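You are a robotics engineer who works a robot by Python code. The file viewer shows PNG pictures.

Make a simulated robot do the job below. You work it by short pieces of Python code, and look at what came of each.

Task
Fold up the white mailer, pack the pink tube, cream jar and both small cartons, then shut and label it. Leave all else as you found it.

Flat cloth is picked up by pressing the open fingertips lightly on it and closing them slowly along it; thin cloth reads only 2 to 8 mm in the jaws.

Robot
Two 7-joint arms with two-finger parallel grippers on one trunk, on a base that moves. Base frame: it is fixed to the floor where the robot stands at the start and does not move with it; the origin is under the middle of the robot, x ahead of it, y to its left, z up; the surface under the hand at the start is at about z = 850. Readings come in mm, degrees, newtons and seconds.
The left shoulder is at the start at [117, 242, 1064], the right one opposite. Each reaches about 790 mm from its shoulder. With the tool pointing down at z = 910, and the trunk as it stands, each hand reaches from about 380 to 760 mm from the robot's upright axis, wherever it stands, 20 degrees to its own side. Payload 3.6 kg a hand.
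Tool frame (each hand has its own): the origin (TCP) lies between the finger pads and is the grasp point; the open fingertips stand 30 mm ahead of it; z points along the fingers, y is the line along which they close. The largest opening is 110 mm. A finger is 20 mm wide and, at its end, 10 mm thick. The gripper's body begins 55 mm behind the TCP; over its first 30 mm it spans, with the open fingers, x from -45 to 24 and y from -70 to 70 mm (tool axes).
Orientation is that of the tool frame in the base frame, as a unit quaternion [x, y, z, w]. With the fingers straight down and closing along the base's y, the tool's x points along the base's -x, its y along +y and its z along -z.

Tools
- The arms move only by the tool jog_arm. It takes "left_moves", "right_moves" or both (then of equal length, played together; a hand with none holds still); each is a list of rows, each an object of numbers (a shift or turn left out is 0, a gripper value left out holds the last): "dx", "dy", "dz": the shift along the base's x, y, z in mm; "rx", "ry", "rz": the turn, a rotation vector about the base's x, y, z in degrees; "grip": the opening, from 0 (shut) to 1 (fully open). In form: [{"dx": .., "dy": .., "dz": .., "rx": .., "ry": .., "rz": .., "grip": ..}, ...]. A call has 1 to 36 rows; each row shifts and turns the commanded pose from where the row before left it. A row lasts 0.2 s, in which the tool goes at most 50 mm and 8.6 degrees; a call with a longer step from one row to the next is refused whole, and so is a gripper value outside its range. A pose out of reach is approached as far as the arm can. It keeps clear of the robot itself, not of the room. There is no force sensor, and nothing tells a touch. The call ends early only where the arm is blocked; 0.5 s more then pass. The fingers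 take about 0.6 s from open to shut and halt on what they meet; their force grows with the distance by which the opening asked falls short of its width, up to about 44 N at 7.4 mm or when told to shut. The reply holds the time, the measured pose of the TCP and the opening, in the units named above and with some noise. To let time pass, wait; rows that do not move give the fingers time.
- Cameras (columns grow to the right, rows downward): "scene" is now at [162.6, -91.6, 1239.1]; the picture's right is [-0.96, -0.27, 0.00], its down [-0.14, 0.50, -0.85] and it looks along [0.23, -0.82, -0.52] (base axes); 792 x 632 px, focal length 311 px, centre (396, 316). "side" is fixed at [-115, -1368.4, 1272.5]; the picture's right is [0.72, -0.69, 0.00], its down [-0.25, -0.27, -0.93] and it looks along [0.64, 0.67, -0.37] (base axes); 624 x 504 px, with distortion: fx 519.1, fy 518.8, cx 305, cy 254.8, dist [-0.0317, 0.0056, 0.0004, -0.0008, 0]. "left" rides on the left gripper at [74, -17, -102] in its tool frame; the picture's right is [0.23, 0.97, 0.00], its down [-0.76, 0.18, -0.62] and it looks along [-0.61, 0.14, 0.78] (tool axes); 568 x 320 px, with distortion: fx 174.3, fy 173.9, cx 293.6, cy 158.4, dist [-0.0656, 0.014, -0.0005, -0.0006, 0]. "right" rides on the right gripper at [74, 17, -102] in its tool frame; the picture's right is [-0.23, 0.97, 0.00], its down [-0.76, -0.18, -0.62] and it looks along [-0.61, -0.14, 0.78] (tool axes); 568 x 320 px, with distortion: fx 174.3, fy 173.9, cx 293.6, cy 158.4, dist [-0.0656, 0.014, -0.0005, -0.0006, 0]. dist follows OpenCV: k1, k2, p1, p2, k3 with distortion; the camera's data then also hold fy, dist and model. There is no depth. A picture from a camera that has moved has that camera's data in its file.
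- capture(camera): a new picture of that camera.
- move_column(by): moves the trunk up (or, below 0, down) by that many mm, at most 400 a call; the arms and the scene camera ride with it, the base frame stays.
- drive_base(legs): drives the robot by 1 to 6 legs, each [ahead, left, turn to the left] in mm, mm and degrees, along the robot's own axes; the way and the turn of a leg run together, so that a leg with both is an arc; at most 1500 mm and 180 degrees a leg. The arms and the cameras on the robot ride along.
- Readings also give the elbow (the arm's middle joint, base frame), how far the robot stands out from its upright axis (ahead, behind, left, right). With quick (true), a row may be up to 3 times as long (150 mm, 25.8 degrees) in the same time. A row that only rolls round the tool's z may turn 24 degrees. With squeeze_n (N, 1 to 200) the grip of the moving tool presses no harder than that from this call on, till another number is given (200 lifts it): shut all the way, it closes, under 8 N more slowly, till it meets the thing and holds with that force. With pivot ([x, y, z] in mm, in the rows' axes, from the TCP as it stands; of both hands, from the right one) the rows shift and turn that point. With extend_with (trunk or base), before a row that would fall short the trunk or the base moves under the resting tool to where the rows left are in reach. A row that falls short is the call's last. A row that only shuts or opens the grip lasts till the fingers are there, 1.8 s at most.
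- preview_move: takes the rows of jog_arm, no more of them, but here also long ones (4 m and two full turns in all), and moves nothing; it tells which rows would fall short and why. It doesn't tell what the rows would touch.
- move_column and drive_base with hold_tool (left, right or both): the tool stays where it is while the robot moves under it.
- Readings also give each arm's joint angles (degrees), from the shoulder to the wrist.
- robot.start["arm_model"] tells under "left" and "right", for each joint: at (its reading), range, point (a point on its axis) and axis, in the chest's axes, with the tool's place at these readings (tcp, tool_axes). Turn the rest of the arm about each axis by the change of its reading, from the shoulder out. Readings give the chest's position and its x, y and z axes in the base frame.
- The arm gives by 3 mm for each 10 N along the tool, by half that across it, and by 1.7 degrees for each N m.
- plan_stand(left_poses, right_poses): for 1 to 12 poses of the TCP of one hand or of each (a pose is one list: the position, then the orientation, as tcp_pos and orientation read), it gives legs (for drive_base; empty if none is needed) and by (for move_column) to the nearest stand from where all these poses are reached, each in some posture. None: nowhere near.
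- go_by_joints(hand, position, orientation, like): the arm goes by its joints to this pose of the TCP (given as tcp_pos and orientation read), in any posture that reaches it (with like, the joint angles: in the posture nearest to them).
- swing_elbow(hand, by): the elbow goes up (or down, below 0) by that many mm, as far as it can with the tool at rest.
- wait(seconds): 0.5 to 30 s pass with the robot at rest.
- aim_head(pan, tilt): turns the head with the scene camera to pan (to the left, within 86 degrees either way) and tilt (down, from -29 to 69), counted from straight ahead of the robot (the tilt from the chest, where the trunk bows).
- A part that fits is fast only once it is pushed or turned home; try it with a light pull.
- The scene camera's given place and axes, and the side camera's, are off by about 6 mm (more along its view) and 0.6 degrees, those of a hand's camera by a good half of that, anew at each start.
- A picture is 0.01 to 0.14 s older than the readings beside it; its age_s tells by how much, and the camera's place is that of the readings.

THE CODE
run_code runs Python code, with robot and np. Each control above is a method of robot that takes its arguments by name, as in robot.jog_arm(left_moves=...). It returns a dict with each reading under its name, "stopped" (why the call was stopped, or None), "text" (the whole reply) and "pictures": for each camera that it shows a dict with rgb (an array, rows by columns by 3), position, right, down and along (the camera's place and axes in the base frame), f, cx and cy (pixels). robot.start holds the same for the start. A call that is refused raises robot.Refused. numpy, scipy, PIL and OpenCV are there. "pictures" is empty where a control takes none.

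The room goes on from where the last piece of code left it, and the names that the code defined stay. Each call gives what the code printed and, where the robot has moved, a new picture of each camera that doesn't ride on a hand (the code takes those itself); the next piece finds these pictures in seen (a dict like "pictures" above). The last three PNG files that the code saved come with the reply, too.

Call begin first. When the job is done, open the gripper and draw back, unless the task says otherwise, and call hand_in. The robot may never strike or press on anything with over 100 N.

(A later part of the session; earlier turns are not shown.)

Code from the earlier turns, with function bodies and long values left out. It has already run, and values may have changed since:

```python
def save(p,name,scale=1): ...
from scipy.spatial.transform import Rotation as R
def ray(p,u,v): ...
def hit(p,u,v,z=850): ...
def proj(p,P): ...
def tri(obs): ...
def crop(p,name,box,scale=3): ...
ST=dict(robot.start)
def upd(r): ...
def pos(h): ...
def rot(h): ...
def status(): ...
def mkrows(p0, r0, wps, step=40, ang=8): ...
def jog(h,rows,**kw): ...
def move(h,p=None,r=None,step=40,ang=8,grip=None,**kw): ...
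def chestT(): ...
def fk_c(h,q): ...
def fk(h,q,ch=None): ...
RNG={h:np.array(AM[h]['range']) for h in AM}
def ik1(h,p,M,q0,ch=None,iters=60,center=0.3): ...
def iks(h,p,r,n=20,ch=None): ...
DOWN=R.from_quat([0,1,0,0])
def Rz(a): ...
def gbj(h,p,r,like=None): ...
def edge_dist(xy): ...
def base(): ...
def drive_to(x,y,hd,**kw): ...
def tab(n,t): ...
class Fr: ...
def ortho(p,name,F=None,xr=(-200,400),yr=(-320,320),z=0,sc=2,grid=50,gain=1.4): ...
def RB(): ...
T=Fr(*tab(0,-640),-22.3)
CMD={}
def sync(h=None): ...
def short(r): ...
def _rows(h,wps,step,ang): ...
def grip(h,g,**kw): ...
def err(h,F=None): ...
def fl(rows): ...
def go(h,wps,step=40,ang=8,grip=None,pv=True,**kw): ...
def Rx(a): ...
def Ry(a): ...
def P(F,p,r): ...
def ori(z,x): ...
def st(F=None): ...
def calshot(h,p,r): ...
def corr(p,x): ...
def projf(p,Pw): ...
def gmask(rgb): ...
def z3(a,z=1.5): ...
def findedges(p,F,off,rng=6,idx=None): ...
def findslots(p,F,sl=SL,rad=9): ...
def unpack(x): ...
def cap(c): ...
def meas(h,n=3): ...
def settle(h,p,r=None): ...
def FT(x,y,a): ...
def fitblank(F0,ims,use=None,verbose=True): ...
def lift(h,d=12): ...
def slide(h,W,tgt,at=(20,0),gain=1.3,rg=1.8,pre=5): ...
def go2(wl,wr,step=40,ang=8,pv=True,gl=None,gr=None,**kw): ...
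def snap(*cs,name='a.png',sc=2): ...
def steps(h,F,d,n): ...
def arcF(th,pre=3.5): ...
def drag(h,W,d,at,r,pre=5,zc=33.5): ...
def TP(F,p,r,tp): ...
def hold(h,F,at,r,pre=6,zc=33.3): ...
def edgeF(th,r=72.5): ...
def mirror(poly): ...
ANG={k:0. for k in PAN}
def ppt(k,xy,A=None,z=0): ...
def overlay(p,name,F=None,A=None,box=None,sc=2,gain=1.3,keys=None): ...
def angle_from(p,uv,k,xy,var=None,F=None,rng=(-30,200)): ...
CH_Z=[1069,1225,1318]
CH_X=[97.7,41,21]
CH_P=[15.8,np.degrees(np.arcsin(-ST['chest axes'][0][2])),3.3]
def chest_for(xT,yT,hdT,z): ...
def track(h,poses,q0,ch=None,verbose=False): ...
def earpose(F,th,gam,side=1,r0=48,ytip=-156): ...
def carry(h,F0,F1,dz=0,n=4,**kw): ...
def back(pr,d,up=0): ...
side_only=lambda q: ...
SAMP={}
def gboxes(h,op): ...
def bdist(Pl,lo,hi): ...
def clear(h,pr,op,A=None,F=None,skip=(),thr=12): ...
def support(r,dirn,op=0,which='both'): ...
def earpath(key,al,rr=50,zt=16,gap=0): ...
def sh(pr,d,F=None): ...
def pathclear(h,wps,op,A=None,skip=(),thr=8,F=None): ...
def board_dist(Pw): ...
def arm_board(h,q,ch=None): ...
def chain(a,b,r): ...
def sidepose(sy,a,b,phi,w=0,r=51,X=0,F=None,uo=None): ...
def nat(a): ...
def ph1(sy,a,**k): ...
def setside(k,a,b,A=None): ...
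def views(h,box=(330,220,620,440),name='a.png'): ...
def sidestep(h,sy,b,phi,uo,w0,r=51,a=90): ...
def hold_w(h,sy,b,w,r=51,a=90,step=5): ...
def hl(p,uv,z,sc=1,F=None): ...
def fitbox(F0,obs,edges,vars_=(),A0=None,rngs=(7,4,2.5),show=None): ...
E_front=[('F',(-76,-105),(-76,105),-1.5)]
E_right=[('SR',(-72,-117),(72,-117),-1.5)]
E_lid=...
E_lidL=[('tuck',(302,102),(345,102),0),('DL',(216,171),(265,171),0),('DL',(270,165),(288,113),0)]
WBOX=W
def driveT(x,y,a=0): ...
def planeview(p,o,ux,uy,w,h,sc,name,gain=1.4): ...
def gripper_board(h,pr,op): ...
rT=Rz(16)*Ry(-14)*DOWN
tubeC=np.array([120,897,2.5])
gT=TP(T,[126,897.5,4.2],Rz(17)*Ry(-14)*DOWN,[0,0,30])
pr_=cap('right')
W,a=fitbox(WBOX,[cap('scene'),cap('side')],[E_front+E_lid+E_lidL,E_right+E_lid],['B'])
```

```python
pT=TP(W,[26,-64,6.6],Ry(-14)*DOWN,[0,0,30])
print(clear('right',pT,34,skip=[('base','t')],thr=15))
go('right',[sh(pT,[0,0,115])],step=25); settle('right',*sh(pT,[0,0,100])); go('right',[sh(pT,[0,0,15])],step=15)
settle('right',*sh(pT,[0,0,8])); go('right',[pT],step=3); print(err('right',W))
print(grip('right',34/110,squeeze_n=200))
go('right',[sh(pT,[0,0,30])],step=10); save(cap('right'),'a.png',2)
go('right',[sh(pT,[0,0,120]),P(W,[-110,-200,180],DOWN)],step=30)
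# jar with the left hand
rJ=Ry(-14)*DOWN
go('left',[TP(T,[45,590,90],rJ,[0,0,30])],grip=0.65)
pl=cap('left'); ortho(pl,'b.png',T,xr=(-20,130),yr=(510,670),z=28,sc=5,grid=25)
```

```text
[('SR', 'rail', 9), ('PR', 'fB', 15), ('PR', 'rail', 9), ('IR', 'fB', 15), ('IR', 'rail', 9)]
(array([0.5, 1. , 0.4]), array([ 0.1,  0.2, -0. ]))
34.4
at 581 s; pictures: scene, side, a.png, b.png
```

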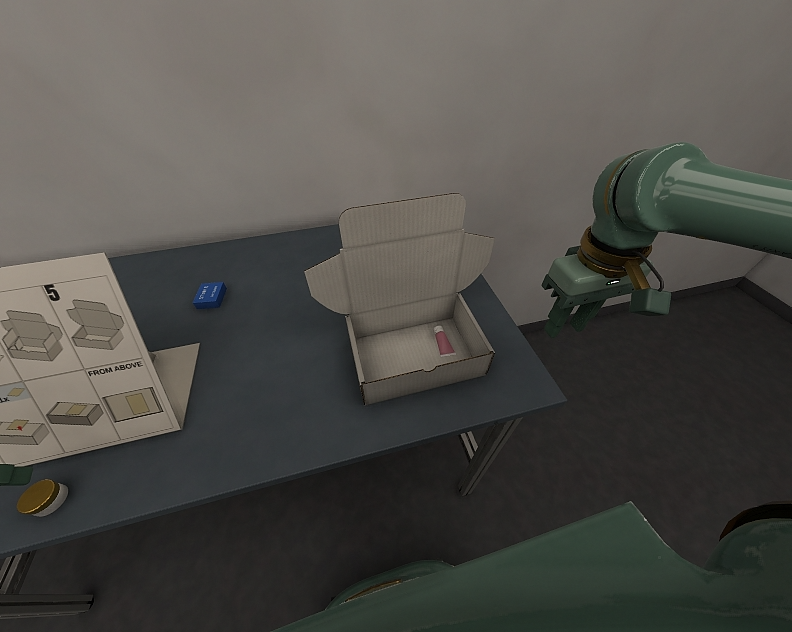

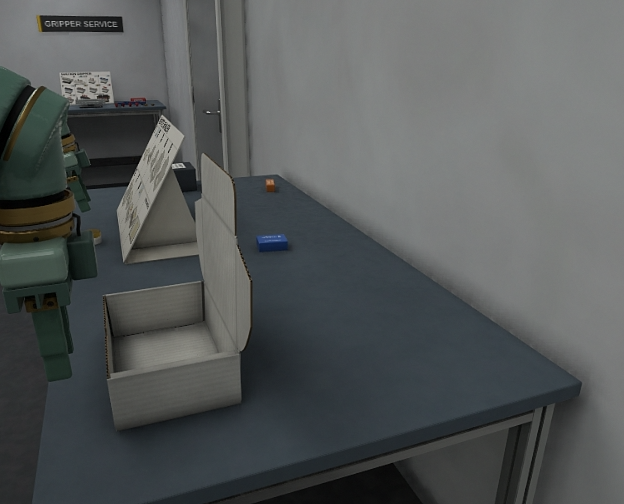

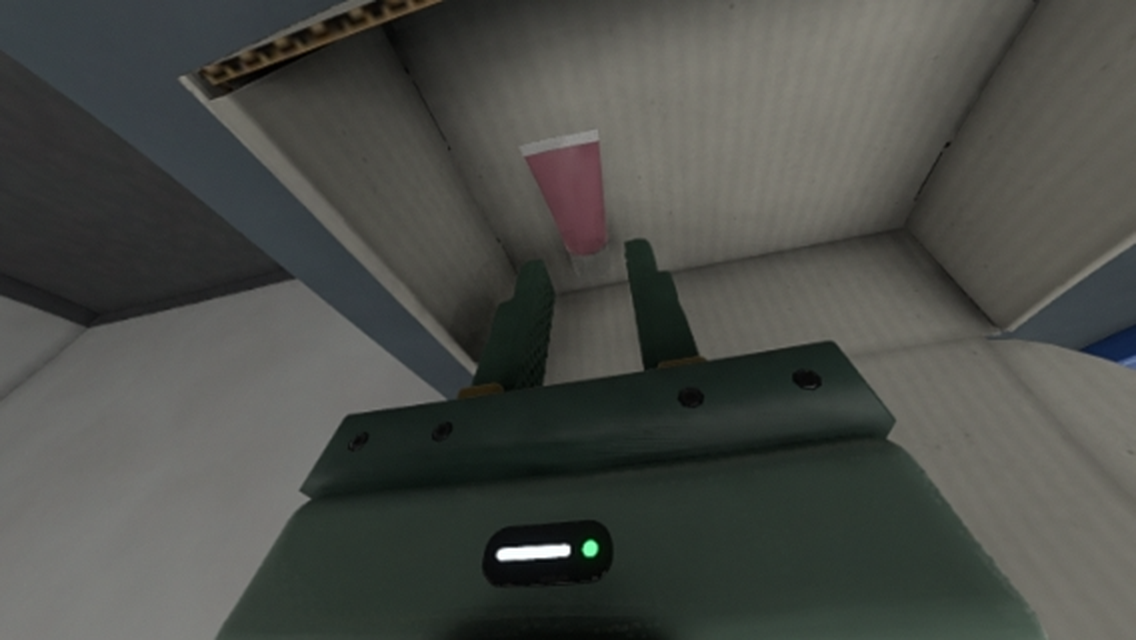

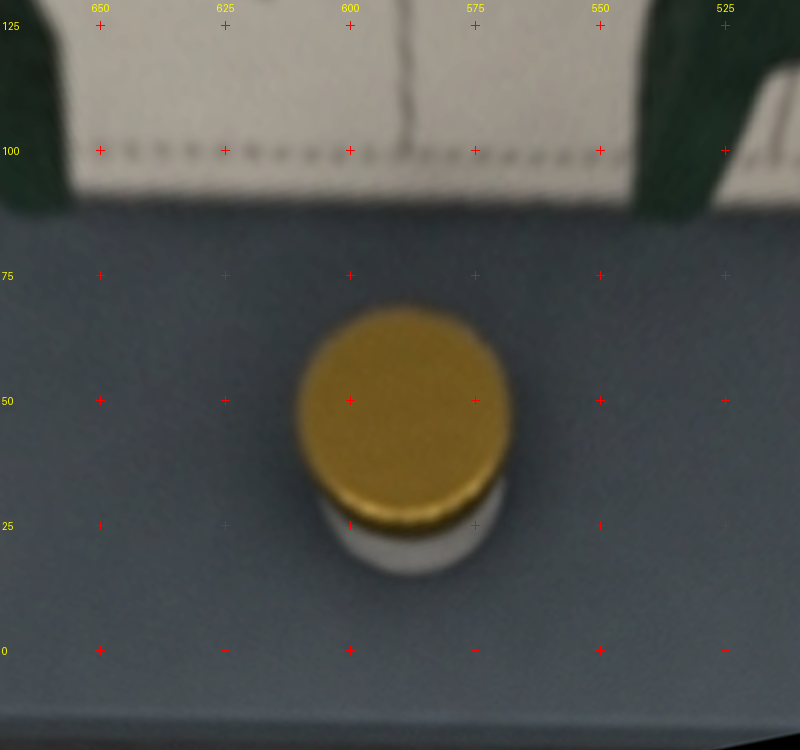

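```python
gJ=TP(T,[50,589,7],rJ,[0,0,30])
go('left',[sh(gJ,[0,0,40],T)],step=20); settle('left',*sh(gJ,[0,0,30],T)); go('left',[gJ],step=8); ez=err('left')[0]; print(ez)
print(grip('left',0,squeeze_n=15))
go('left',[sh(gJ,[0,0,40],T)],step=15)
pJ=TP(W,[47,-4,10],rJ,[0,0,30]); print(clear('left',pJ,54,skip=[('base','t')],thr=15))
go('left',[sh(gJ,[-5,-50,115],T),TP(T,[50,250,125],rJ,[0,0,30]),sh(pJ,[-20,0,112]),sh(pJ,[0,0,90])],step=30); print(ST['left_opening'])
settle('left',*sh(pJ,[0,0,80])); go('left',[sh(pJ,[0,0,15])],step=15); settle('left',*sh(pJ,[0,0,8])); go('left',[sh(pJ,[0,0,ez[2]-0.3])],step=3); print(err('left',W))
print(grip('left',54/110,squeeze_n=200))
go('left',[sh(pJ,[-3,0,35])],step=10); save(cap('left'),'a.png',2)
go('left',[sh(pJ,[-25,0,120]),P(T,[30,330,190],DOWN)],step=30)
pS=cap('scene'); ortho(pS,'b.png',T,xr=(350,520),yr=(320,500),z=22,sc=4,grid=25)
```

```text
[ 0.1 -2.   0.7]
41.4
[('lid', 'blk', 12)]
41.5
!! left hand out of reach, approached as far as the arm can: row 1 (row 1: joint 2 at its end (1 is at the shoulder); short by 4.0 mm and 0.0 degrees)
Traceback (most recent call last):
  File "code92", line 8, in <module>
    settle('left',*sh(pJ,[0,0,80])); go('left',[sh(pJ,[0,0,15])],step=15); settle('left',*sh(pJ,[0,0,8])); go('left',[sh(pJ,[0,0,ez[2]-0.3])],step=3); print(err('left',W))
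                                                                           ~~~~~~^^^^^^^^^^^^^^^^^^^^^^^^
  File "code21", line 10, in settle
    sync(h); go(h,[(p,r or CMD[h][1])],pv=False)
             ~~^^^^^^^^^^^^^^^^^^^^^^^^^^^^^^^^^
  File "code15", line 14, in go
    if short(r): sync(h); raise RuntimeError('short')
                          ^^^^^^^^^^^^^^^^^^^^^^^^^^^
RuntimeError: short
at 595 s; pictures: scene, side
```

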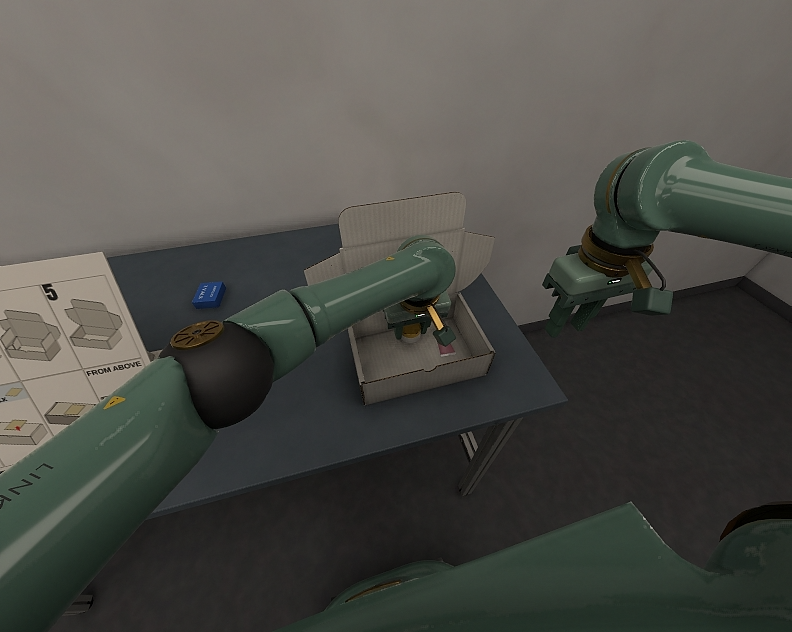

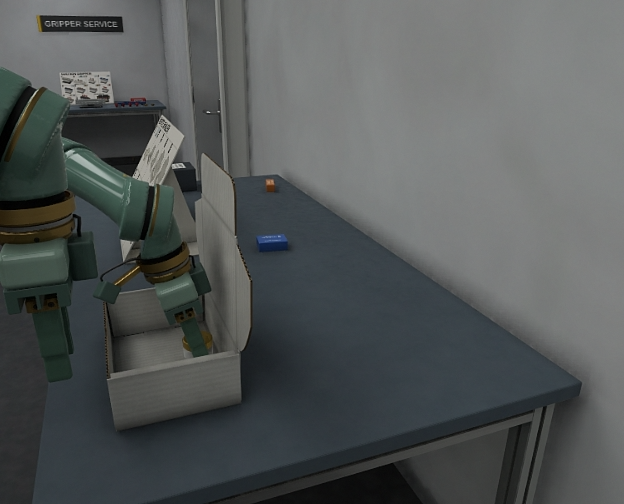

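```python
st(W)
go('left',[sh(CMD['left'],[-6,6,14])],step=8)
r=upd(robot.drive_base(legs=[[0,-100,0]],hold_tool='left')); short(r); sync(); st(W)
W,a=fitbox(W,[cap('scene'),cap('side')],[E_front+E_lid+E_lidL,E_right+E_lid],['B'])
pJ=TP(W,[46,-4,10],rJ,[0,0,30])
settle('left',*sh(pJ,[0,0,15])); settle('left',*sh(pJ,[0,0,7])); go('left',[sh(pJ,[0,0,0.3])],step=3); print(err('left',W))
print(grip('left',54/110,squeeze_n=200))
go('left',[sh(pJ,[-3,0,35])],step=10); save(cap('left'),'a.png',2)
go('left',[sh(pJ,[-25,0,120]),P(T,[30,300,190],DOWN)],step=30)
upd(robot.aim_head(pan=15,tilt=42))
pS=cap('scene'); ortho(pS,'b.png',T,xr=(350,520),yr=(320,500),z=22,sc=4,grid=25)
```

```text
left tcp [39.  -2.4 50. ] z [ 0.24  0.   -0.97] x [-0.97 -0.   -0.24] open 41.5 J [ 79 -24 -90  40  89 -91  94] err [0. 0. 0.] [0. 0. 0.]
right tcp [-109.  -197.9  180.1] z [ 0.  0. -1.] x [-1. -0. -0.] open 34.4 J [  92   80  -84  127  127 -112   85] err [1.  2.1 0.1] [0.  0.  0.1]
chest [-433.  148.  368.] t 595.2
left tcp [33.8  2.7 63.8] z [ 0.24 -0.   -0.97] x [-0.97  0.   -0.24] open 41.5 J [ 81   1 -90  76  91 -98 106] err [0. 0. 0.] [0. 0. 0.]
right tcp [-108.4 -298.7  181.1] z [ 0.  0. -1.] x [-1. -0. -0.] open 34.4 J [  92   80  -84  127  127 -112   85] err [0. 0. 0.] [0. 0. 0.]
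chest [-433.   48.  368.] t 598.7
box at T [148.   -9.4] -0.32 {'B': np.float64(88.2)} [63, 46] med 0.29
(array([1.4, 0.3, 0.1]), array([ 0.4, -0.3, -0.1]))
54.4
at 608 s; pictures: scene, side, a.png, b.png
```

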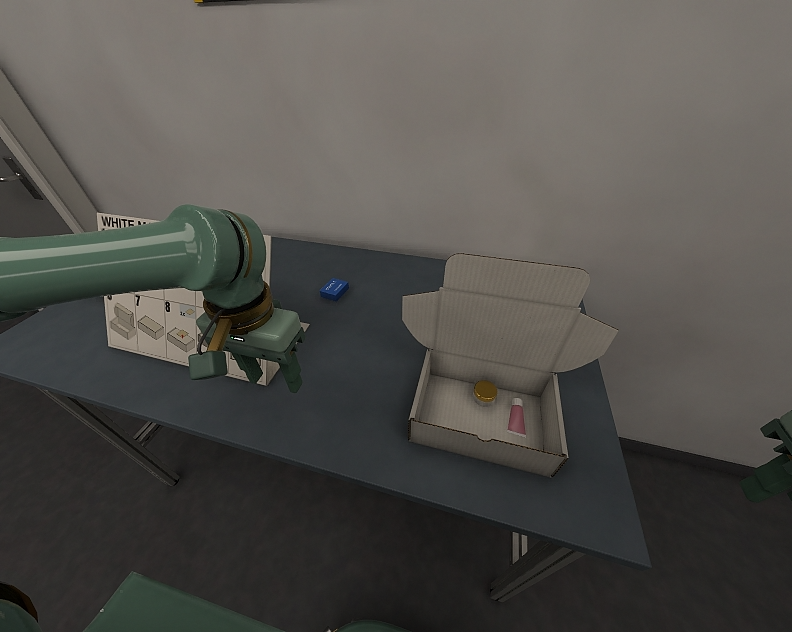

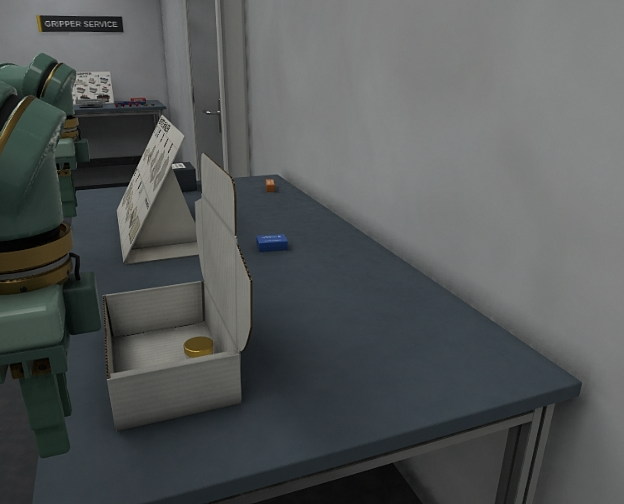

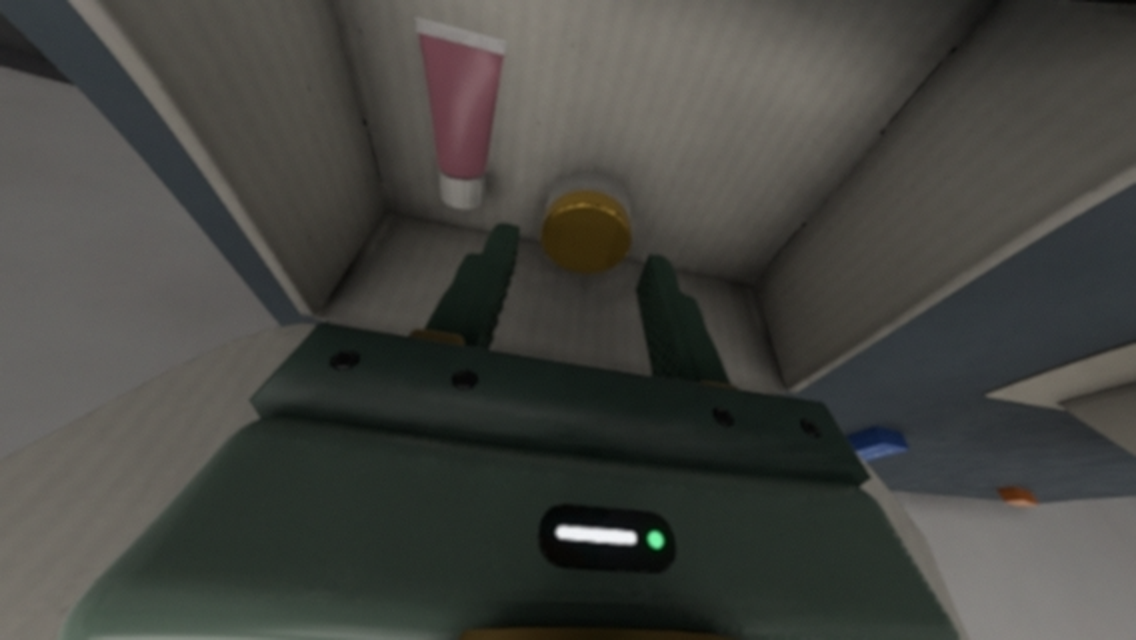

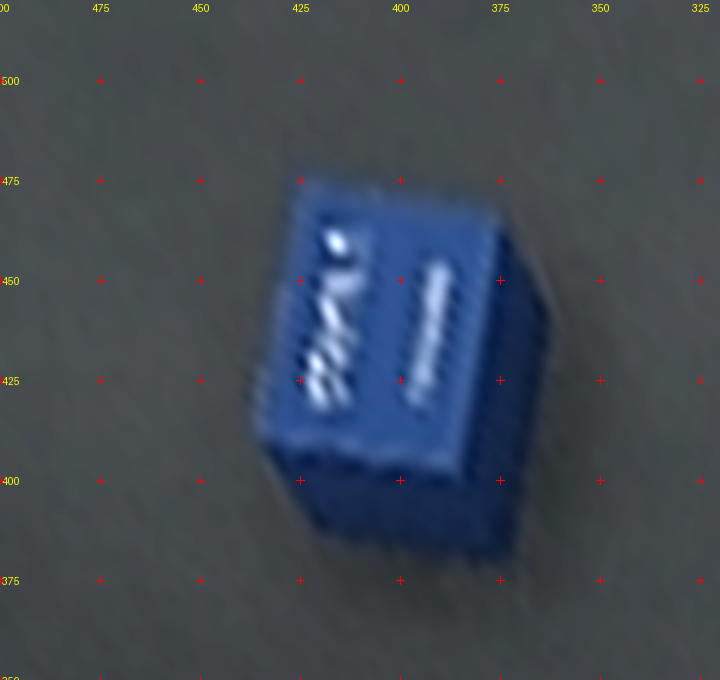

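```python
WBOX=W
rB=Rz(-10)*Ry(-14)*DOWN
gB=TP(T,[440,405,7],rB,[0,0,30])
seqB=[TP(T,[120,280,130],Ry(-14)*DOWN,[0,0,30]),TP(T,[380,290,110],rB,[0,0,30]),sh(gB,[0,0,70],T),gB]
def arm_lid(h,q,ch=None):
    p,M,pt,_=fk(h,q,ch); seg=np.vstack([np.linspace(pt[1],pt[3],8),np.linspace(pt[3],pt[5],10),np.linspace(pt[5],p,6)])
    S_=WBOX.w(np.vstack([ppt(k,SAMP[k][::5]) for k in('lid','tuck','DL','DR')]))
    return round(np.min(np.linalg.norm(seg[:,None]-S_[None],axis=2))-55)
for (rx,ry,ra,cz) in((-260,480,0,1120),(-260,540,0,1120),(-260,540,0,1170),(-260,600,0,1150)):
    ch=chest_for(rx,ry,ra,cz); w,o=track('right',seqB,[90,40,-90,100,110,-100,100],ch)
    print((rx,ry,ra,cz),round(w),[int(q[3]) for q in o],[arm_board('right',q,ch) for q in o],[arm_lid('right',q,ch) for q in o],[gripper_board('right',s,70) for s in seqB])
```

```text
(-260, 480, 0, 1120) 0 [143, 80, 45, 44] [101, 75, 20, 11] [112, 36, 83, 70] [(103, 'tipA'), (63, 'cam'), (26, 'cam'), (18, 'cam')]
(-260, 540, 0, 1120) 0 [144, 81, 54, 53] [101, 75, 18, 10] [111, 56, 87, 75] [(103, 'tipA'), (63, 'cam'), (26, 'cam'), (18, 'cam')]
(-260, 540, 0, 1170) 1 [143, 77, 44, 39] [101, 75, 11, -1] [112, 68, 120, 115] [(103, 'tipA'), (63, 'cam'), (26, 'cam'), (18, 'cam')]
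(-260, 600, 0, 1150) 3 [141, 78, 54, 51] [101, 75, 7, -1] [112, 78, 117, 110] [(103, 'tipA'), (63, 'cam'), (26, 'cam'), (18, 'cam')]
at 608 s; pictures: none, as the robot has not moved
```

```python
opts={'A_camfar':Rz(-10)*Ry(-12)*Rz(180)*DOWN,'A_camnear8':Rz(-10)*Ry(-5)*DOWN,'B':Rz(80)*Ry(-12)*DOWN}
for nm,r_ in opts.items():
    g=TP(T,[439,405,7],r_,[0,0,30]); sq=[TP(T,[380,290,110],r_,[0,0,30]),sh(g,[0,0,60],T),g]
    for (rx,ry,ra,cz) in((-250,400,0,1069),(-250,480,0,1069),(-250,560,0,1069),(-250,380,15,1069),(-250,480,15,1100)):
        ch=chest_for(rx,ry,ra,cz); w,o=track('right',sq,[90,40,-90,80,110,-100,{'A_camfar':-90,'A_camnear8':90,'B':0}[nm]],ch)
        print(nm,(rx,ry,ra,cz),round(w),[int(q[3]) for q in o],[arm_board('right',q,ch) for q in o],[arm_lid('right',q,ch) for q in o],min(gripper_board('right',s,80) for s in sq))
```

```text
A_camfar (-250, 400, 0, 1069) 14 [78, 35, 38] [87, 26, 24] [-9, 54, 37] (65, 'w2')
A_camfar (-250, 480, 0, 1069) 31 [83, 54, 56] [87, 30, 27] [15, 39, 25] (65, 'w2')
A_camfar (-250, 560, 0, 1069) 38 [85, 63, 65] [87, 26, 22] [47, 54, 42] (65, 'w2')
A_camfar (-250, 380, 15, 1069) 34 [96, 68, 69] [87, 53, 49] [-39, -2, -38] (65, 'w2')
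A_camfar (-250, 480, 15, 1100) 40 [100, 79, 79] [87, 46, 41] [-3, 14, -15] (65, 'w2')
A_camnear8 (-250, 400, 0, 1069) -12 [69, 23, 3] [79, 28, 5] [-4, 74, 115] (40, 'cam')
A_camnear8 (-250, 480, 0, 1069) 25 [75, 40, 43] [79, 32, 31] [18, 65, 49] (40, 'cam')
A_camnear8 (-250, 560, 0, 1069) 29 [76, 51, 54] [79, 28, 27] [50, 73, 59] (40, 'cam')
A_camnear8 (-250, 380, 15, 1069) 26 [89, 58, 61] [79, 39, 32] [-40, 8, -25] (40, 'cam')
A_camnear8 (-250, 480, 15, 1100) 32 [93, 70, 70] [79, 39, 32] [-1, 26, -2] (40, 'cam')
B (-250, 400, 0, 1069) 8 [70, 11, 23] [107, 52, 61] [-29, 81, 43] (88, 'fA')
B (-250, 480, 0, 1069) 26 [72, 41, 44] [107, 69, 68] [-3, 37, 27] (88, 'fA')
B (-250, 560, 0, 1069) 24 [70, 48, 51] [107, 60, 58] [29, 55, 46] (88, 'fA')
B (-250, 380, 15, 1069) 26 [90, 62, 64] [107, 95, 88] [-48, -29, -50] (88, 'fA')
B (-250, 480, 15, 1100) 28 [90, 70, 70] [107, 92, 88] [-18, -6, -26] (88, 'fA')
at 608 s; pictures: none, as the robot has not moved
```

```python
ps=cap('scene'); pd=cap('side')
save(ps,'s.png'); save(pd,'d.png')
```

```text
at 608 s; pictures: s.png, d.png
```

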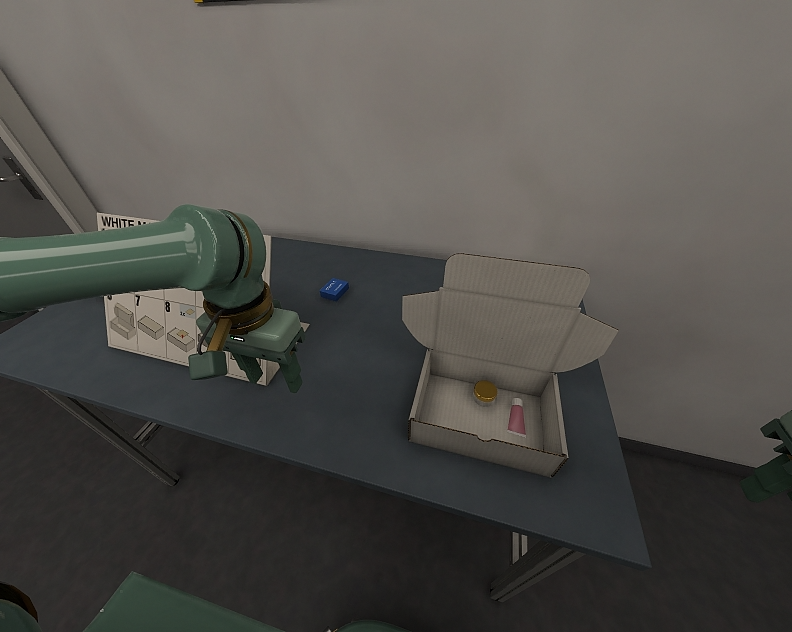

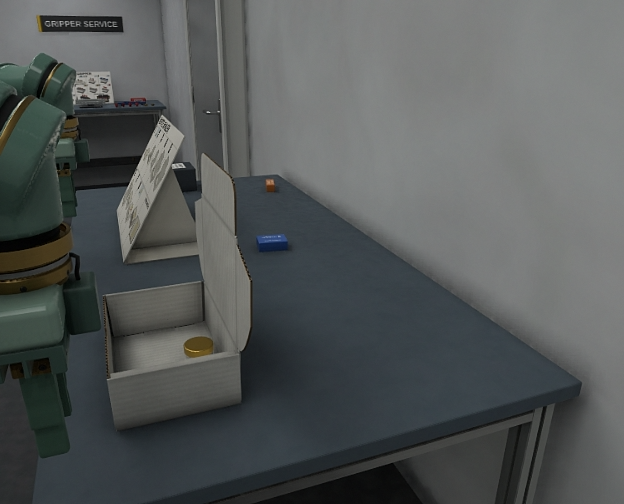

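```python
st()
print(CH_Z,CH_X,CH_P)
print(RNG)
```

```text
left tcp [ 32.7 300.5 190.4] z [ 0.01  0.01 -1.  ] x [-1.    0.   -0.01] open 54.4 J [  94   64  -85  132  128 -114  104] err [2.7 0.5 0.4] [ 0.3 -0.3 -0.1]
right tcp [  37.  -307.3  180.4] z [ 0.  0. -1.] x [-1.  0.  0.] open 34.4 J [  91   79  -84  127  126 -111   84] err [-1.1  0.8 -0.7] [0. 0. 0.]
chest [-287.   40.  374.] t 607.7
[1069, 1225, 1318] [97.7, 45, 21] [15.8, np.float64(6.6093929271192), 3.3]
{'left': array([[ -66.,  170.],
       [ -23.,  147.],
       [-147.,  147.],
       [   2.,  144.],
       [-164.,  164.],
       [-164.,  164.],
       [-172.,  172.]]), 'right': array([[ -66.,  170.],
       [ -23.,  147.],
       [-147.,  147.],
       [   2.,  144.],
       [-164.,  164.],
       [-164.,  164.],
       [-172.,  172.]])}
at 608 s; pictures: none, as the robot has not moved
```

```python
wl=[P(T,[-60,420,330],Rz(30)*DOWN)]
wr=[P(T,[30,-290,330],DOWN)]
print(track('left',wl,ST['left_joint angles'],verbose=True)[0], track('right',wr,ST['right_joint angles'],verbose=True)[0])
go2(wl,wr)
st()
```

```text
[  40.  101.   -4.  134.  164. -131.  120.] -6 [-281.  588.  438.]
[ 135.   73. -104.  122.  159. -130.   99.] 5 [-164. -490.  442.]
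-6.174667137131992 4.653334176531217
PREVIEW: left hand would fall short: row 5, 6 (row 5: joint 5 at its end (1 is at the shoulder); short by 4.0 mm and 1.0 degrees; another posture of the arm reaches the last pose; with extend_with the robot looks for a place from which the rows are in reach)
Traceback (most recent call last):
  File "code100", line 4, in <module>
    go2(wl,wr)
    ~~~^^^^^^^
  File "code27", line 20, in go2
    raise RuntimeError('preview')
RuntimeError: preview
at 608 s; pictures: scene, side
```

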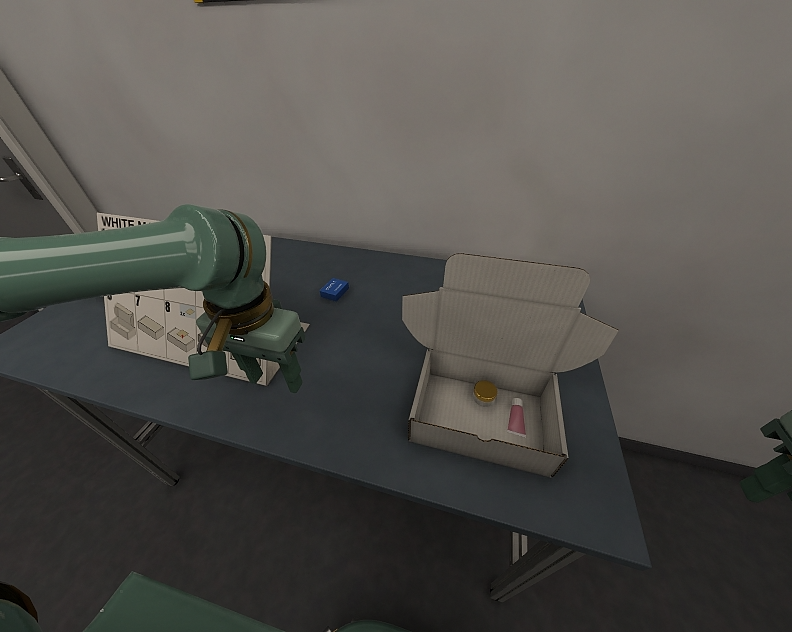

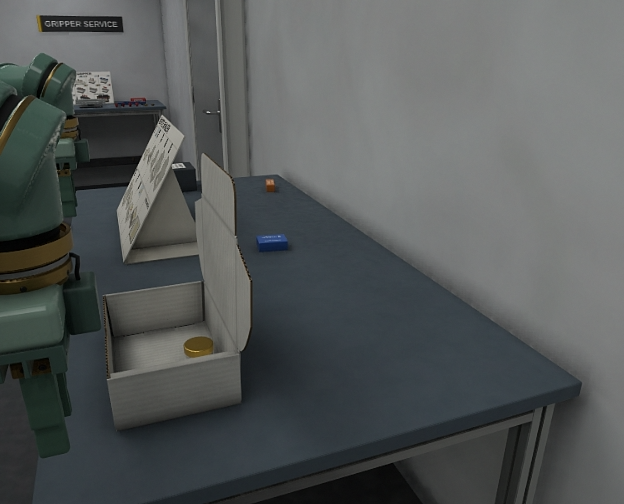

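```python
for pp,rr in [([-150,620,230],Rz(60)*Ry(-20)*DOWN),([-120,560,230],Rz(50)*Ry(-20)*DOWN),([-100,560,260],Rz(45)*Ry(-30)*DOWN),([-100,520,220],Rz(45)*Ry(-15)*DOWN)]:
    a=CMD['left']; b=P(T,pp,rr); dv=(b[1]*a[1].inv()).as_rotvec()
    ps_=[(a[0]+(b[0]-a[0])*t,R.from_rotvec(dv*t)*a[1]) for t in np.linspace(0,1,6)]
    m,qs=track('left',ps_,ST['left_joint angles']); print(pp,round(m),qs[-1].round())
```

```text
[-150, 620, 230] 0 [ 82. 136. -77. 132. 108. -89.  86.]
[-120, 560, 230] -11 [ 81. 132. -74. 141. 108. -89.  89.]
[-100, 560, 260] -21 [ 87. 132. -72. 144. 103. -91.  88.]
[-100, 520, 220] -6 [ 76. 125. -70. 143. 112. -91.  94.]
at 608 s; pictures: none, as the robot has not moved
```

```python
def seg(a,b,n=6):
    dv=(b[1]*a[1].inv()).as_rotvec()
    return [(a[0]+(b[0]-a[0])*t,R.from_rotvec(dv*t)*a[1]) for t in np.linspace(0,1,n)]
res=[]
for x in (-130,-80,-30):
  for y in (480,580,680):
    for z in (170,230):
      for yaw in (15,40):
        b=P(T,[x,y,z],Rz(yaw)*DOWN)
        m,qs=track('left',seg(CMD['left'],b,4),ST['left_joint angles']); res.append((round(m),x,y,z,yaw,qs[-1].round()))
for r_ in sorted(res,key=lambda a:-a[0])[:14]: print(r_)
```

```text
(12, -80, 680, 170, 15, array([ 79., 111., -82.,  97., 125., -98.,  31.]))
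(12, -80, 680, 170, 40, array([ 78., 111., -81.,  97., 125., -97.,  56.]))
(12, -80, 680, 230, 15, array([  77.,  111.,  -70.,   97.,  133., -111.,   37.]))
(12, -80, 680, 230, 40, array([  76.,  112.,  -69.,   97.,  133., -110.,   62.]))
(12, -30, 580, 170, 15, array([  79.,  104.,  -78.,  112.,  123., -100.,   54.]))
(12, -30, 580, 170, 40, array([  79.,  104.,  -78.,  112.,  123., -100.,   79.]))
(12, -30, 580, 230, 15, array([  81.,  104.,  -69.,  112.,  134., -116.,   61.]))
(12, -30, 580, 230, 40, array([  81.,  104.,  -68.,  112.,  134., -115.,   86.]))
(12, -30, 680, 170, 15, array([  80.,  102.,  -79.,   90.,  125., -101.,   35.]))
(12, -30, 680, 170, 40, array([  79.,  102.,  -79.,   90.,  125., -101.,   60.]))
(12, -30, 680, 230, 15, array([  81.,  102.,  -69.,   90.,  132., -117.,   42.]))
(12, -30, 680, 230, 40, array([  81.,  102.,  -69.,   90.,  132., -117.,   67.]))
(10, -30, 480, 170, 15, array([  81.,  100.,  -79.,  129.,  122., -103.,   76.]))
(10, -30, 480, 170, 40, array([  81.,  100.,  -79.,  129.,  122., -103.,  101.]))
at 608 s; pictures: none, as the robot has not moved
```

```python
go2([P(T,[-80,660,230],Rz(30)*DOWN)],[P(T,[60,-270,280],Ry(-12)*DOWN)])
driveT(-327,560,0)
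st()
```

```text
robot at T [-326.  552.] 1.0
left tcp [ -82.8 1177.4  229. ] z [-0.  0. -1.] x [-0.86 -0.51 -0.  ] open 54.4 J [  99  111  -83  101  133 -122   62] err [0. 0. 0.] [0. 0. 0.]
right tcp [ 66.3 247.3 280.2] z [ 0.21 -0.   -0.98] x [-0.98 -0.01 -0.21] open 34.4 J [ 103   74  -78  130  134 -120   98] err [0. 0. 0.] [0. 0. 0.]
chest [-285.  552.  378.] t 614.3
at 614 s; pictures: scene, side
```

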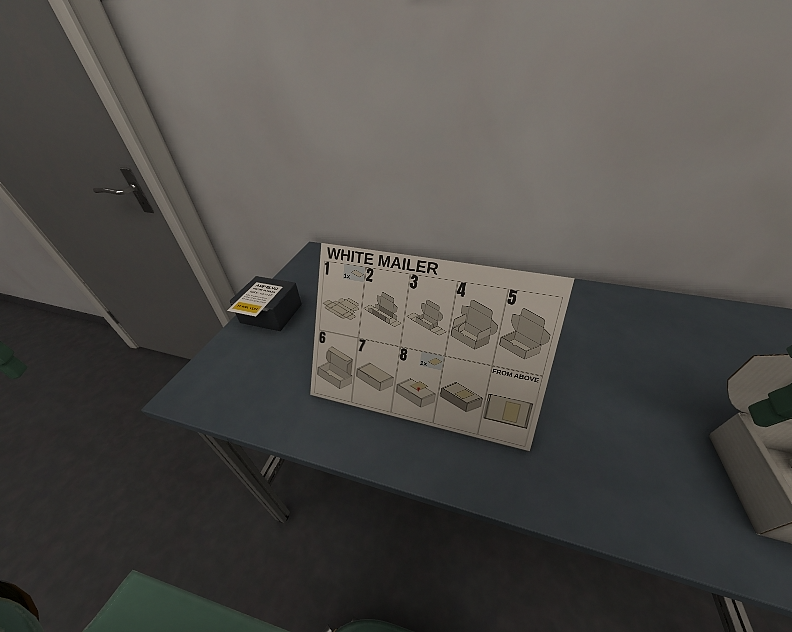

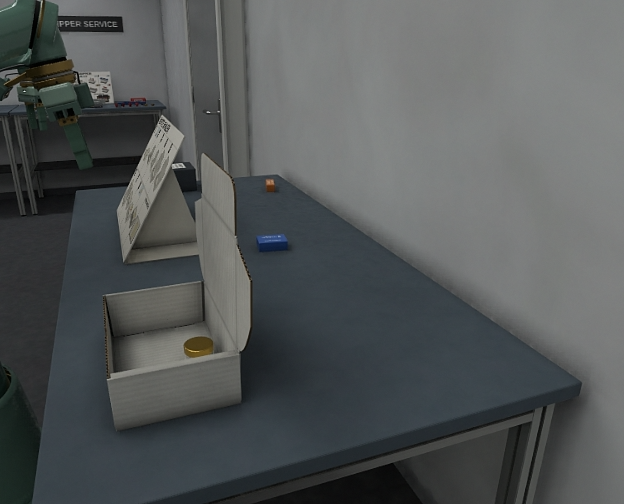

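```python
pS1=cap('scene')
crop(pS1,'a.png',(300,320,560,460),5)
crop(pS1,'b.png',(215,260,320,345),8)
```

```text
at 614 s; pictures: a.png, b.png
```

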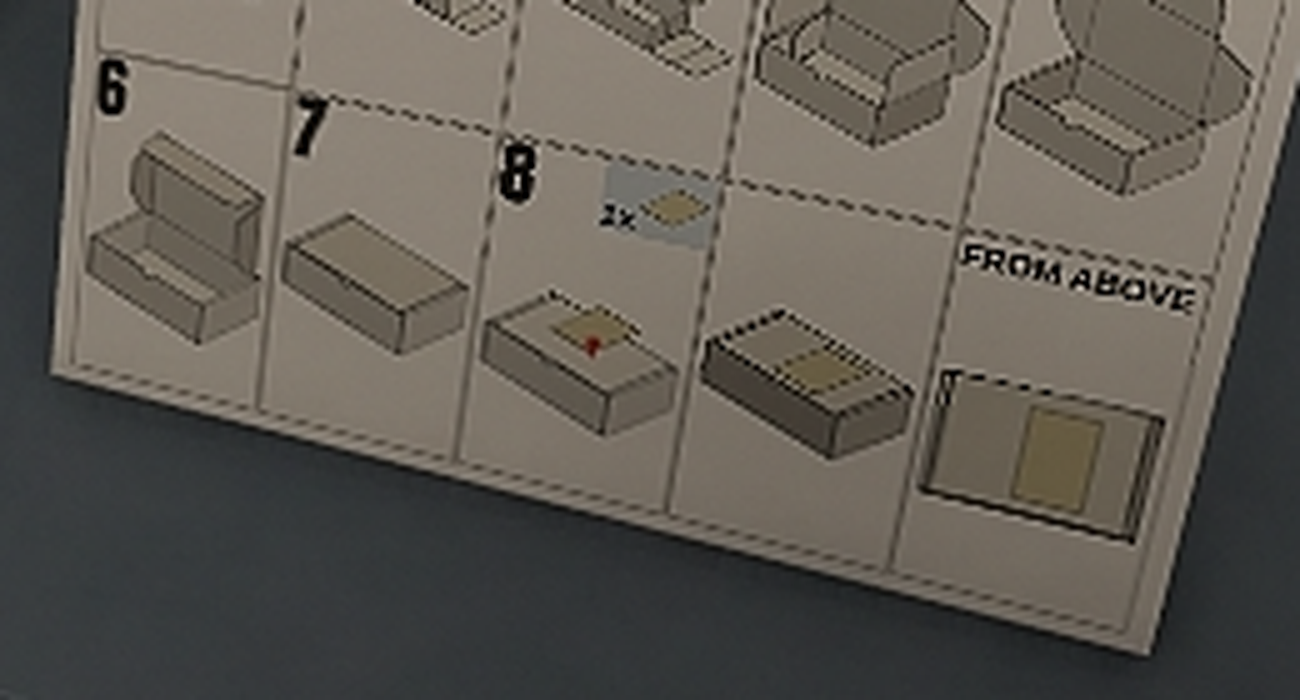

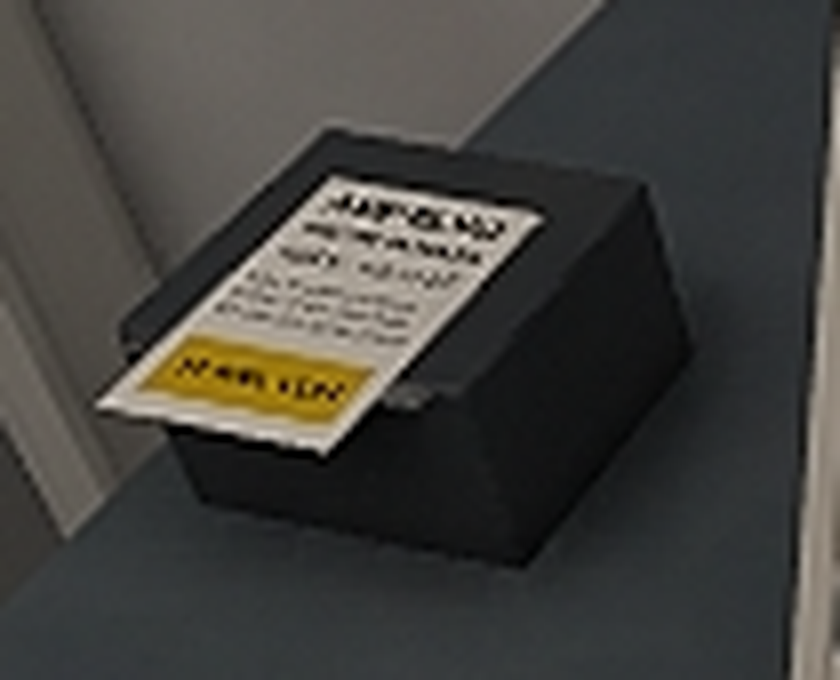

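```python
driveT(-252,560,0)
print(arm_lid('right',ST['right_joint angles']),arm_board('right',ST['right_joint angles']), T.l(ST['right_elbow']).round())
r=upd(robot.move_column(by=-80)); short(r); sync(); st()
print(arm_lid('right',ST['right_joint angles']),arm_board('right',ST['right_joint angles']), T.l(ST['right_elbow']).round())
```

```text
robot at T [-252.  559.] -0.1
103 153 [-75.  26. 397.]
left tcp [   2.7 1181.2  151. ] z [-0.    0.01 -1.  ] x [-0.87 -0.49 -0.  ] open 54.4 J [ 45 126 -58 104 139 -80  34] err [0. 0. 0.] [0. 0. 0.]
right tcp [133.5 248.5 200.8] z [ 0.21 -0.01 -0.98] x [-0.98  0.01 -0.21] open 34.4 J [ 102   76  -69  135  137 -123  102] err [0. 0. 0.] [0. 0. 0.]
chest [-184.  560.  298.] t 617.8
76 132 [-65.  21. 305.]
at 618 s; pictures: scene, side
```

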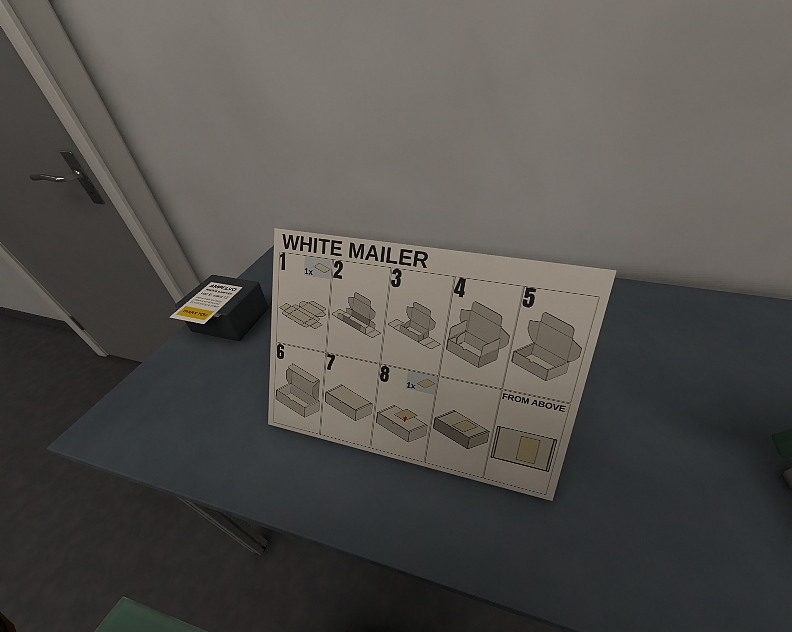

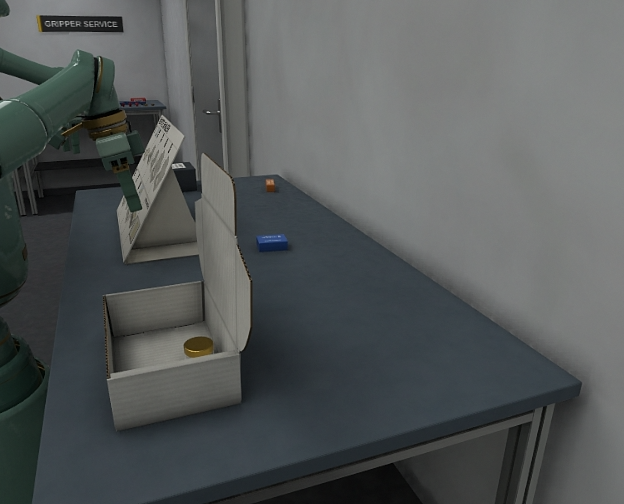

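```python
def plan(h,wps,ch=None,q0=None,op=75,start=None,n=5,verbose=False):
    a=start or CMD[h]; ps_=[]
    for b in wps: ps_+=seg(a,b,n)[1:]; a=b
    m,qs=track(h,ps_,q0 if q0 is not None else ST[h+'_joint angles'],ch,verbose)
    return round(m),min(arm_board(h,q,ch) for q in qs),min(gripper_board(h,p,op) for p in ps_),min(arm_lid(h,q,ch) for q in qs),qs[-1].round()
tp=[0,0,30]
for z in (1148,1110,1069):
    ch=None if z==1148 else chest_for(-252,559,0,z)
    for nm,r_ in (('A5',Rz(-10)*Ry(-5)*DOWN),('A10',Rz(-10)*Ry(-10)*DOWN),('A15',Rz(-10)*Ry(-15)*DOWN),('B',Rz(80)*Ry(-12)*DOWN)):
        wps=[TP(T,[260,285,130],Ry(-10)*DOWN,tp),TP(T,[410,290,110],r_,tp),TP(T,[439,405,80],r_,tp),TP(T,[439,405,7],r_,tp)]
        print(z,nm,plan('right',wps,ch))
```

```text
1148 A5 (14, -4, (40, 'cam'), 57, array([  88.,    4.,  -64.,   28.,   92., -104.,   64.]))
1148 A10 (14, 3, (28, 'cam'), 57, array([  86.,   11.,  -69.,   44.,   92., -101.,   72.]))
1148 A15 (14, 3, (15, 'cam'), 57, array([ 85.,  15., -72.,  54.,  89., -98.,  77.]))
1148 B (14, 18, (71, 'body'), 48, array([  88.,    2.,  -49.,   17.,   91., -102.,  -38.]))
1110 A5 (14, 14, (40, 'cam'), 57, array([  93.,   11.,  -71.,   45.,  104., -111.,   77.]))
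1110 A10 (14, 17, (28, 'cam'), 57, array([  93.,   16.,  -74.,   55.,  101., -106.,   81.]))
1110 A15 (14, 8, (15, 'cam'), 55, array([  93.,   19.,  -77.,   63.,   97., -102.,   84.]))
1110 B (14, 45, (71, 'body'), 37, array([  90.,   13.,  -59.,   41.,  106., -111.,  -21.]))
1069 A5 (12, 25, (40, 'cam'), 47, array([ 101.,   15.,  -76.,   53.,  113., -115.,   84.]))
1069 A10 (12, 20, (28, 'cam'), 45, array([ 101.,   19.,  -79.,   62.,  109., -110.,   87.]))
1069 A15 (12, 8, (15, 'cam'), 40, array([ 101.,   22.,  -80.,   69.,  104., -106.,   90.]))
1069 B (12, 56, (71, 'body'), 25, array([  96.,   18.,  -64.,   50.,  116., -115.,  -12.]))
at 618 s; pictures: none, as the robot has not moved
```

```python
go('right',[TP(T,[200,275,190],Ry(-10)*DOWN,tp)])
r=upd(robot.move_column(by=-75)); short(r); sync(); st()
rA=Rz(-10)*Ry(-5)*DOWN
wps=[TP(T,[260,285,130],Ry(-10)*DOWN,tp),TP(T,[410,290,110],rA,tp),TP(T,[439,405,80],rA,tp),TP(T,[439,405,7],rA,tp)]
print(plan('right',wps))
go('right',wps[:2],grip=80/110)
st(); print(arm_lid('right',ST['right_joint angles']),arm_board('right',ST['right_joint angles']))
pR=cap('right'); save(pR,'a.png',2)
```

```text
left tcp [   1.3 1179.9   74.9] z [ 0.    0.01 -1.  ] x [-0.87 -0.5  -0.  ] open 54.4 J [ 43 134 -63 107 144 -69  22] err [0. 0. 0.] [0. 0. 0.]
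right tcp [196.4 273.7 145. ] z [ 0.18  0.   -0.98] x [-0.98  0.   -0.18] open 34.4 J [ 119   67  -82  127  140 -122  102] err [0. 0. 0.] [0. 0. 0.]
chest [-153.  560.  224.] t 620.0
(20, 26, (40, 'cam'), 48, array([ 100.,   16.,  -76.,   54.,  113., -114.,   84.]))
left tcp [   3.  1179.1   74.3] z [ 0.  0. -1.] x [-0.87 -0.49 -0.  ] open 54.4 J [ 43 134 -63 107 143 -69  22] err [ 1.7 -0.7 -0.6] [-0.2  0.1 -0.1]
right tcp [403.5 292.9 138.4] z [ 0.08 -0.02 -1.  ] x [-0.98  0.17 -0.08] open 80.1 J [ 114   34  -83   65  132 -124   85] err [-3.9  2.5 -1.5] [-0.1  0.4 -0. ]
chest [-155.  560.  224.] t 621.7
45 84
at 622 s; pictures: scene, side, a.png
```

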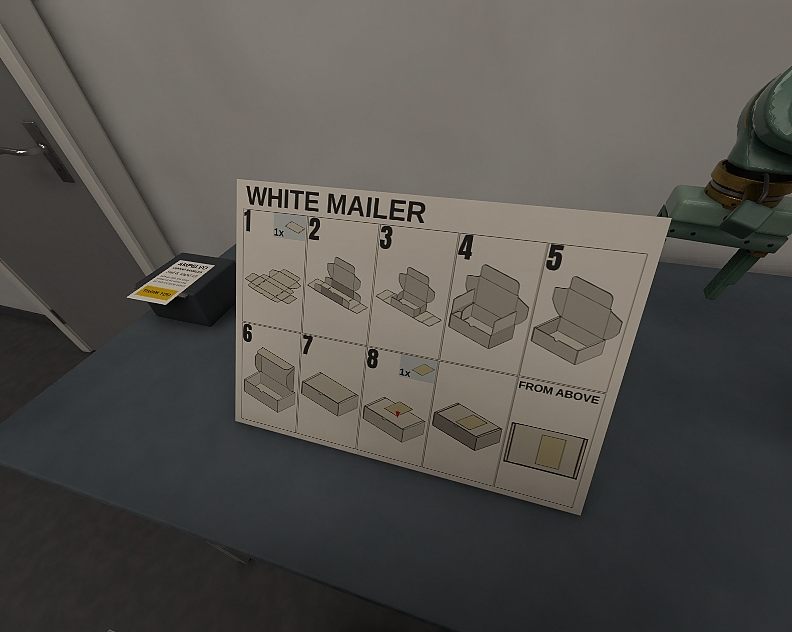

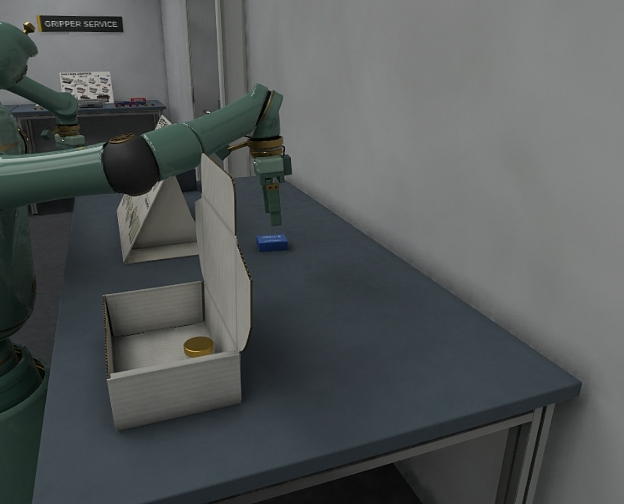

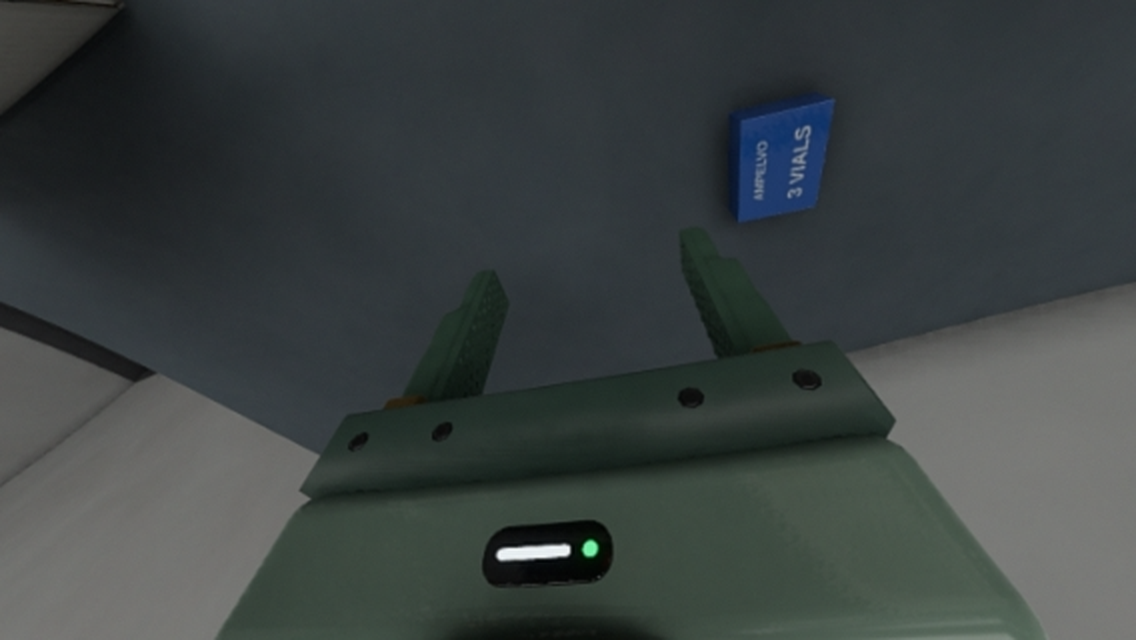

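```python
c1=[(740,120),(834,98),(814,207),(740,222)]
for z in (18,22,26): print(z,[hl(pR,u,z,2,T)[:2] for u in c1])
go('right',[TP(T,[439,400,75],rA,tp)],step=25)
settle('right',*TP(T,[439,400,75],rA,tp))
st(); print(arm_lid('right',ST['right_joint angles']),arm_board('right',ST['right_joint angles']))
pR2=cap('right'); save(pR2,'a.png',2)
```

```text
18 [array([402.4, 388.2]), array([410.6, 439.3]), array([476.6, 428.5]), array([468.4, 379.5])]
22 [array([400.9, 387. ]), array([409. , 437.2]), array([473.7, 426.6]), array([465.7, 378.6])]
26 [array([399.4, 385.9]), array([407.4, 435.1]), array([470.9, 424.7]), array([463. , 377.6])]
left tcp [   3.1 1179.4   73.9] z [-0.  0. -1.] x [-0.87 -0.5  -0.  ] open 54.4 J [ 43 134 -63 107 143 -69  22] err [ 1.8 -0.4 -1. ] [-0.3  0.1  0. ]
right tcp [436.5 400.3 106. ] z [ 0.09 -0.02 -1.  ] x [-0.98  0.17 -0.09] open 80.1 J [ 111   16  -84   51  125 -118   85] err [ 0.  -0.2  1.1] [-0.2 -0.1 -0. ]
chest [-154.  560.  224.] t 623.7
77 31
at 624 s; pictures: scene, side, a.png
```

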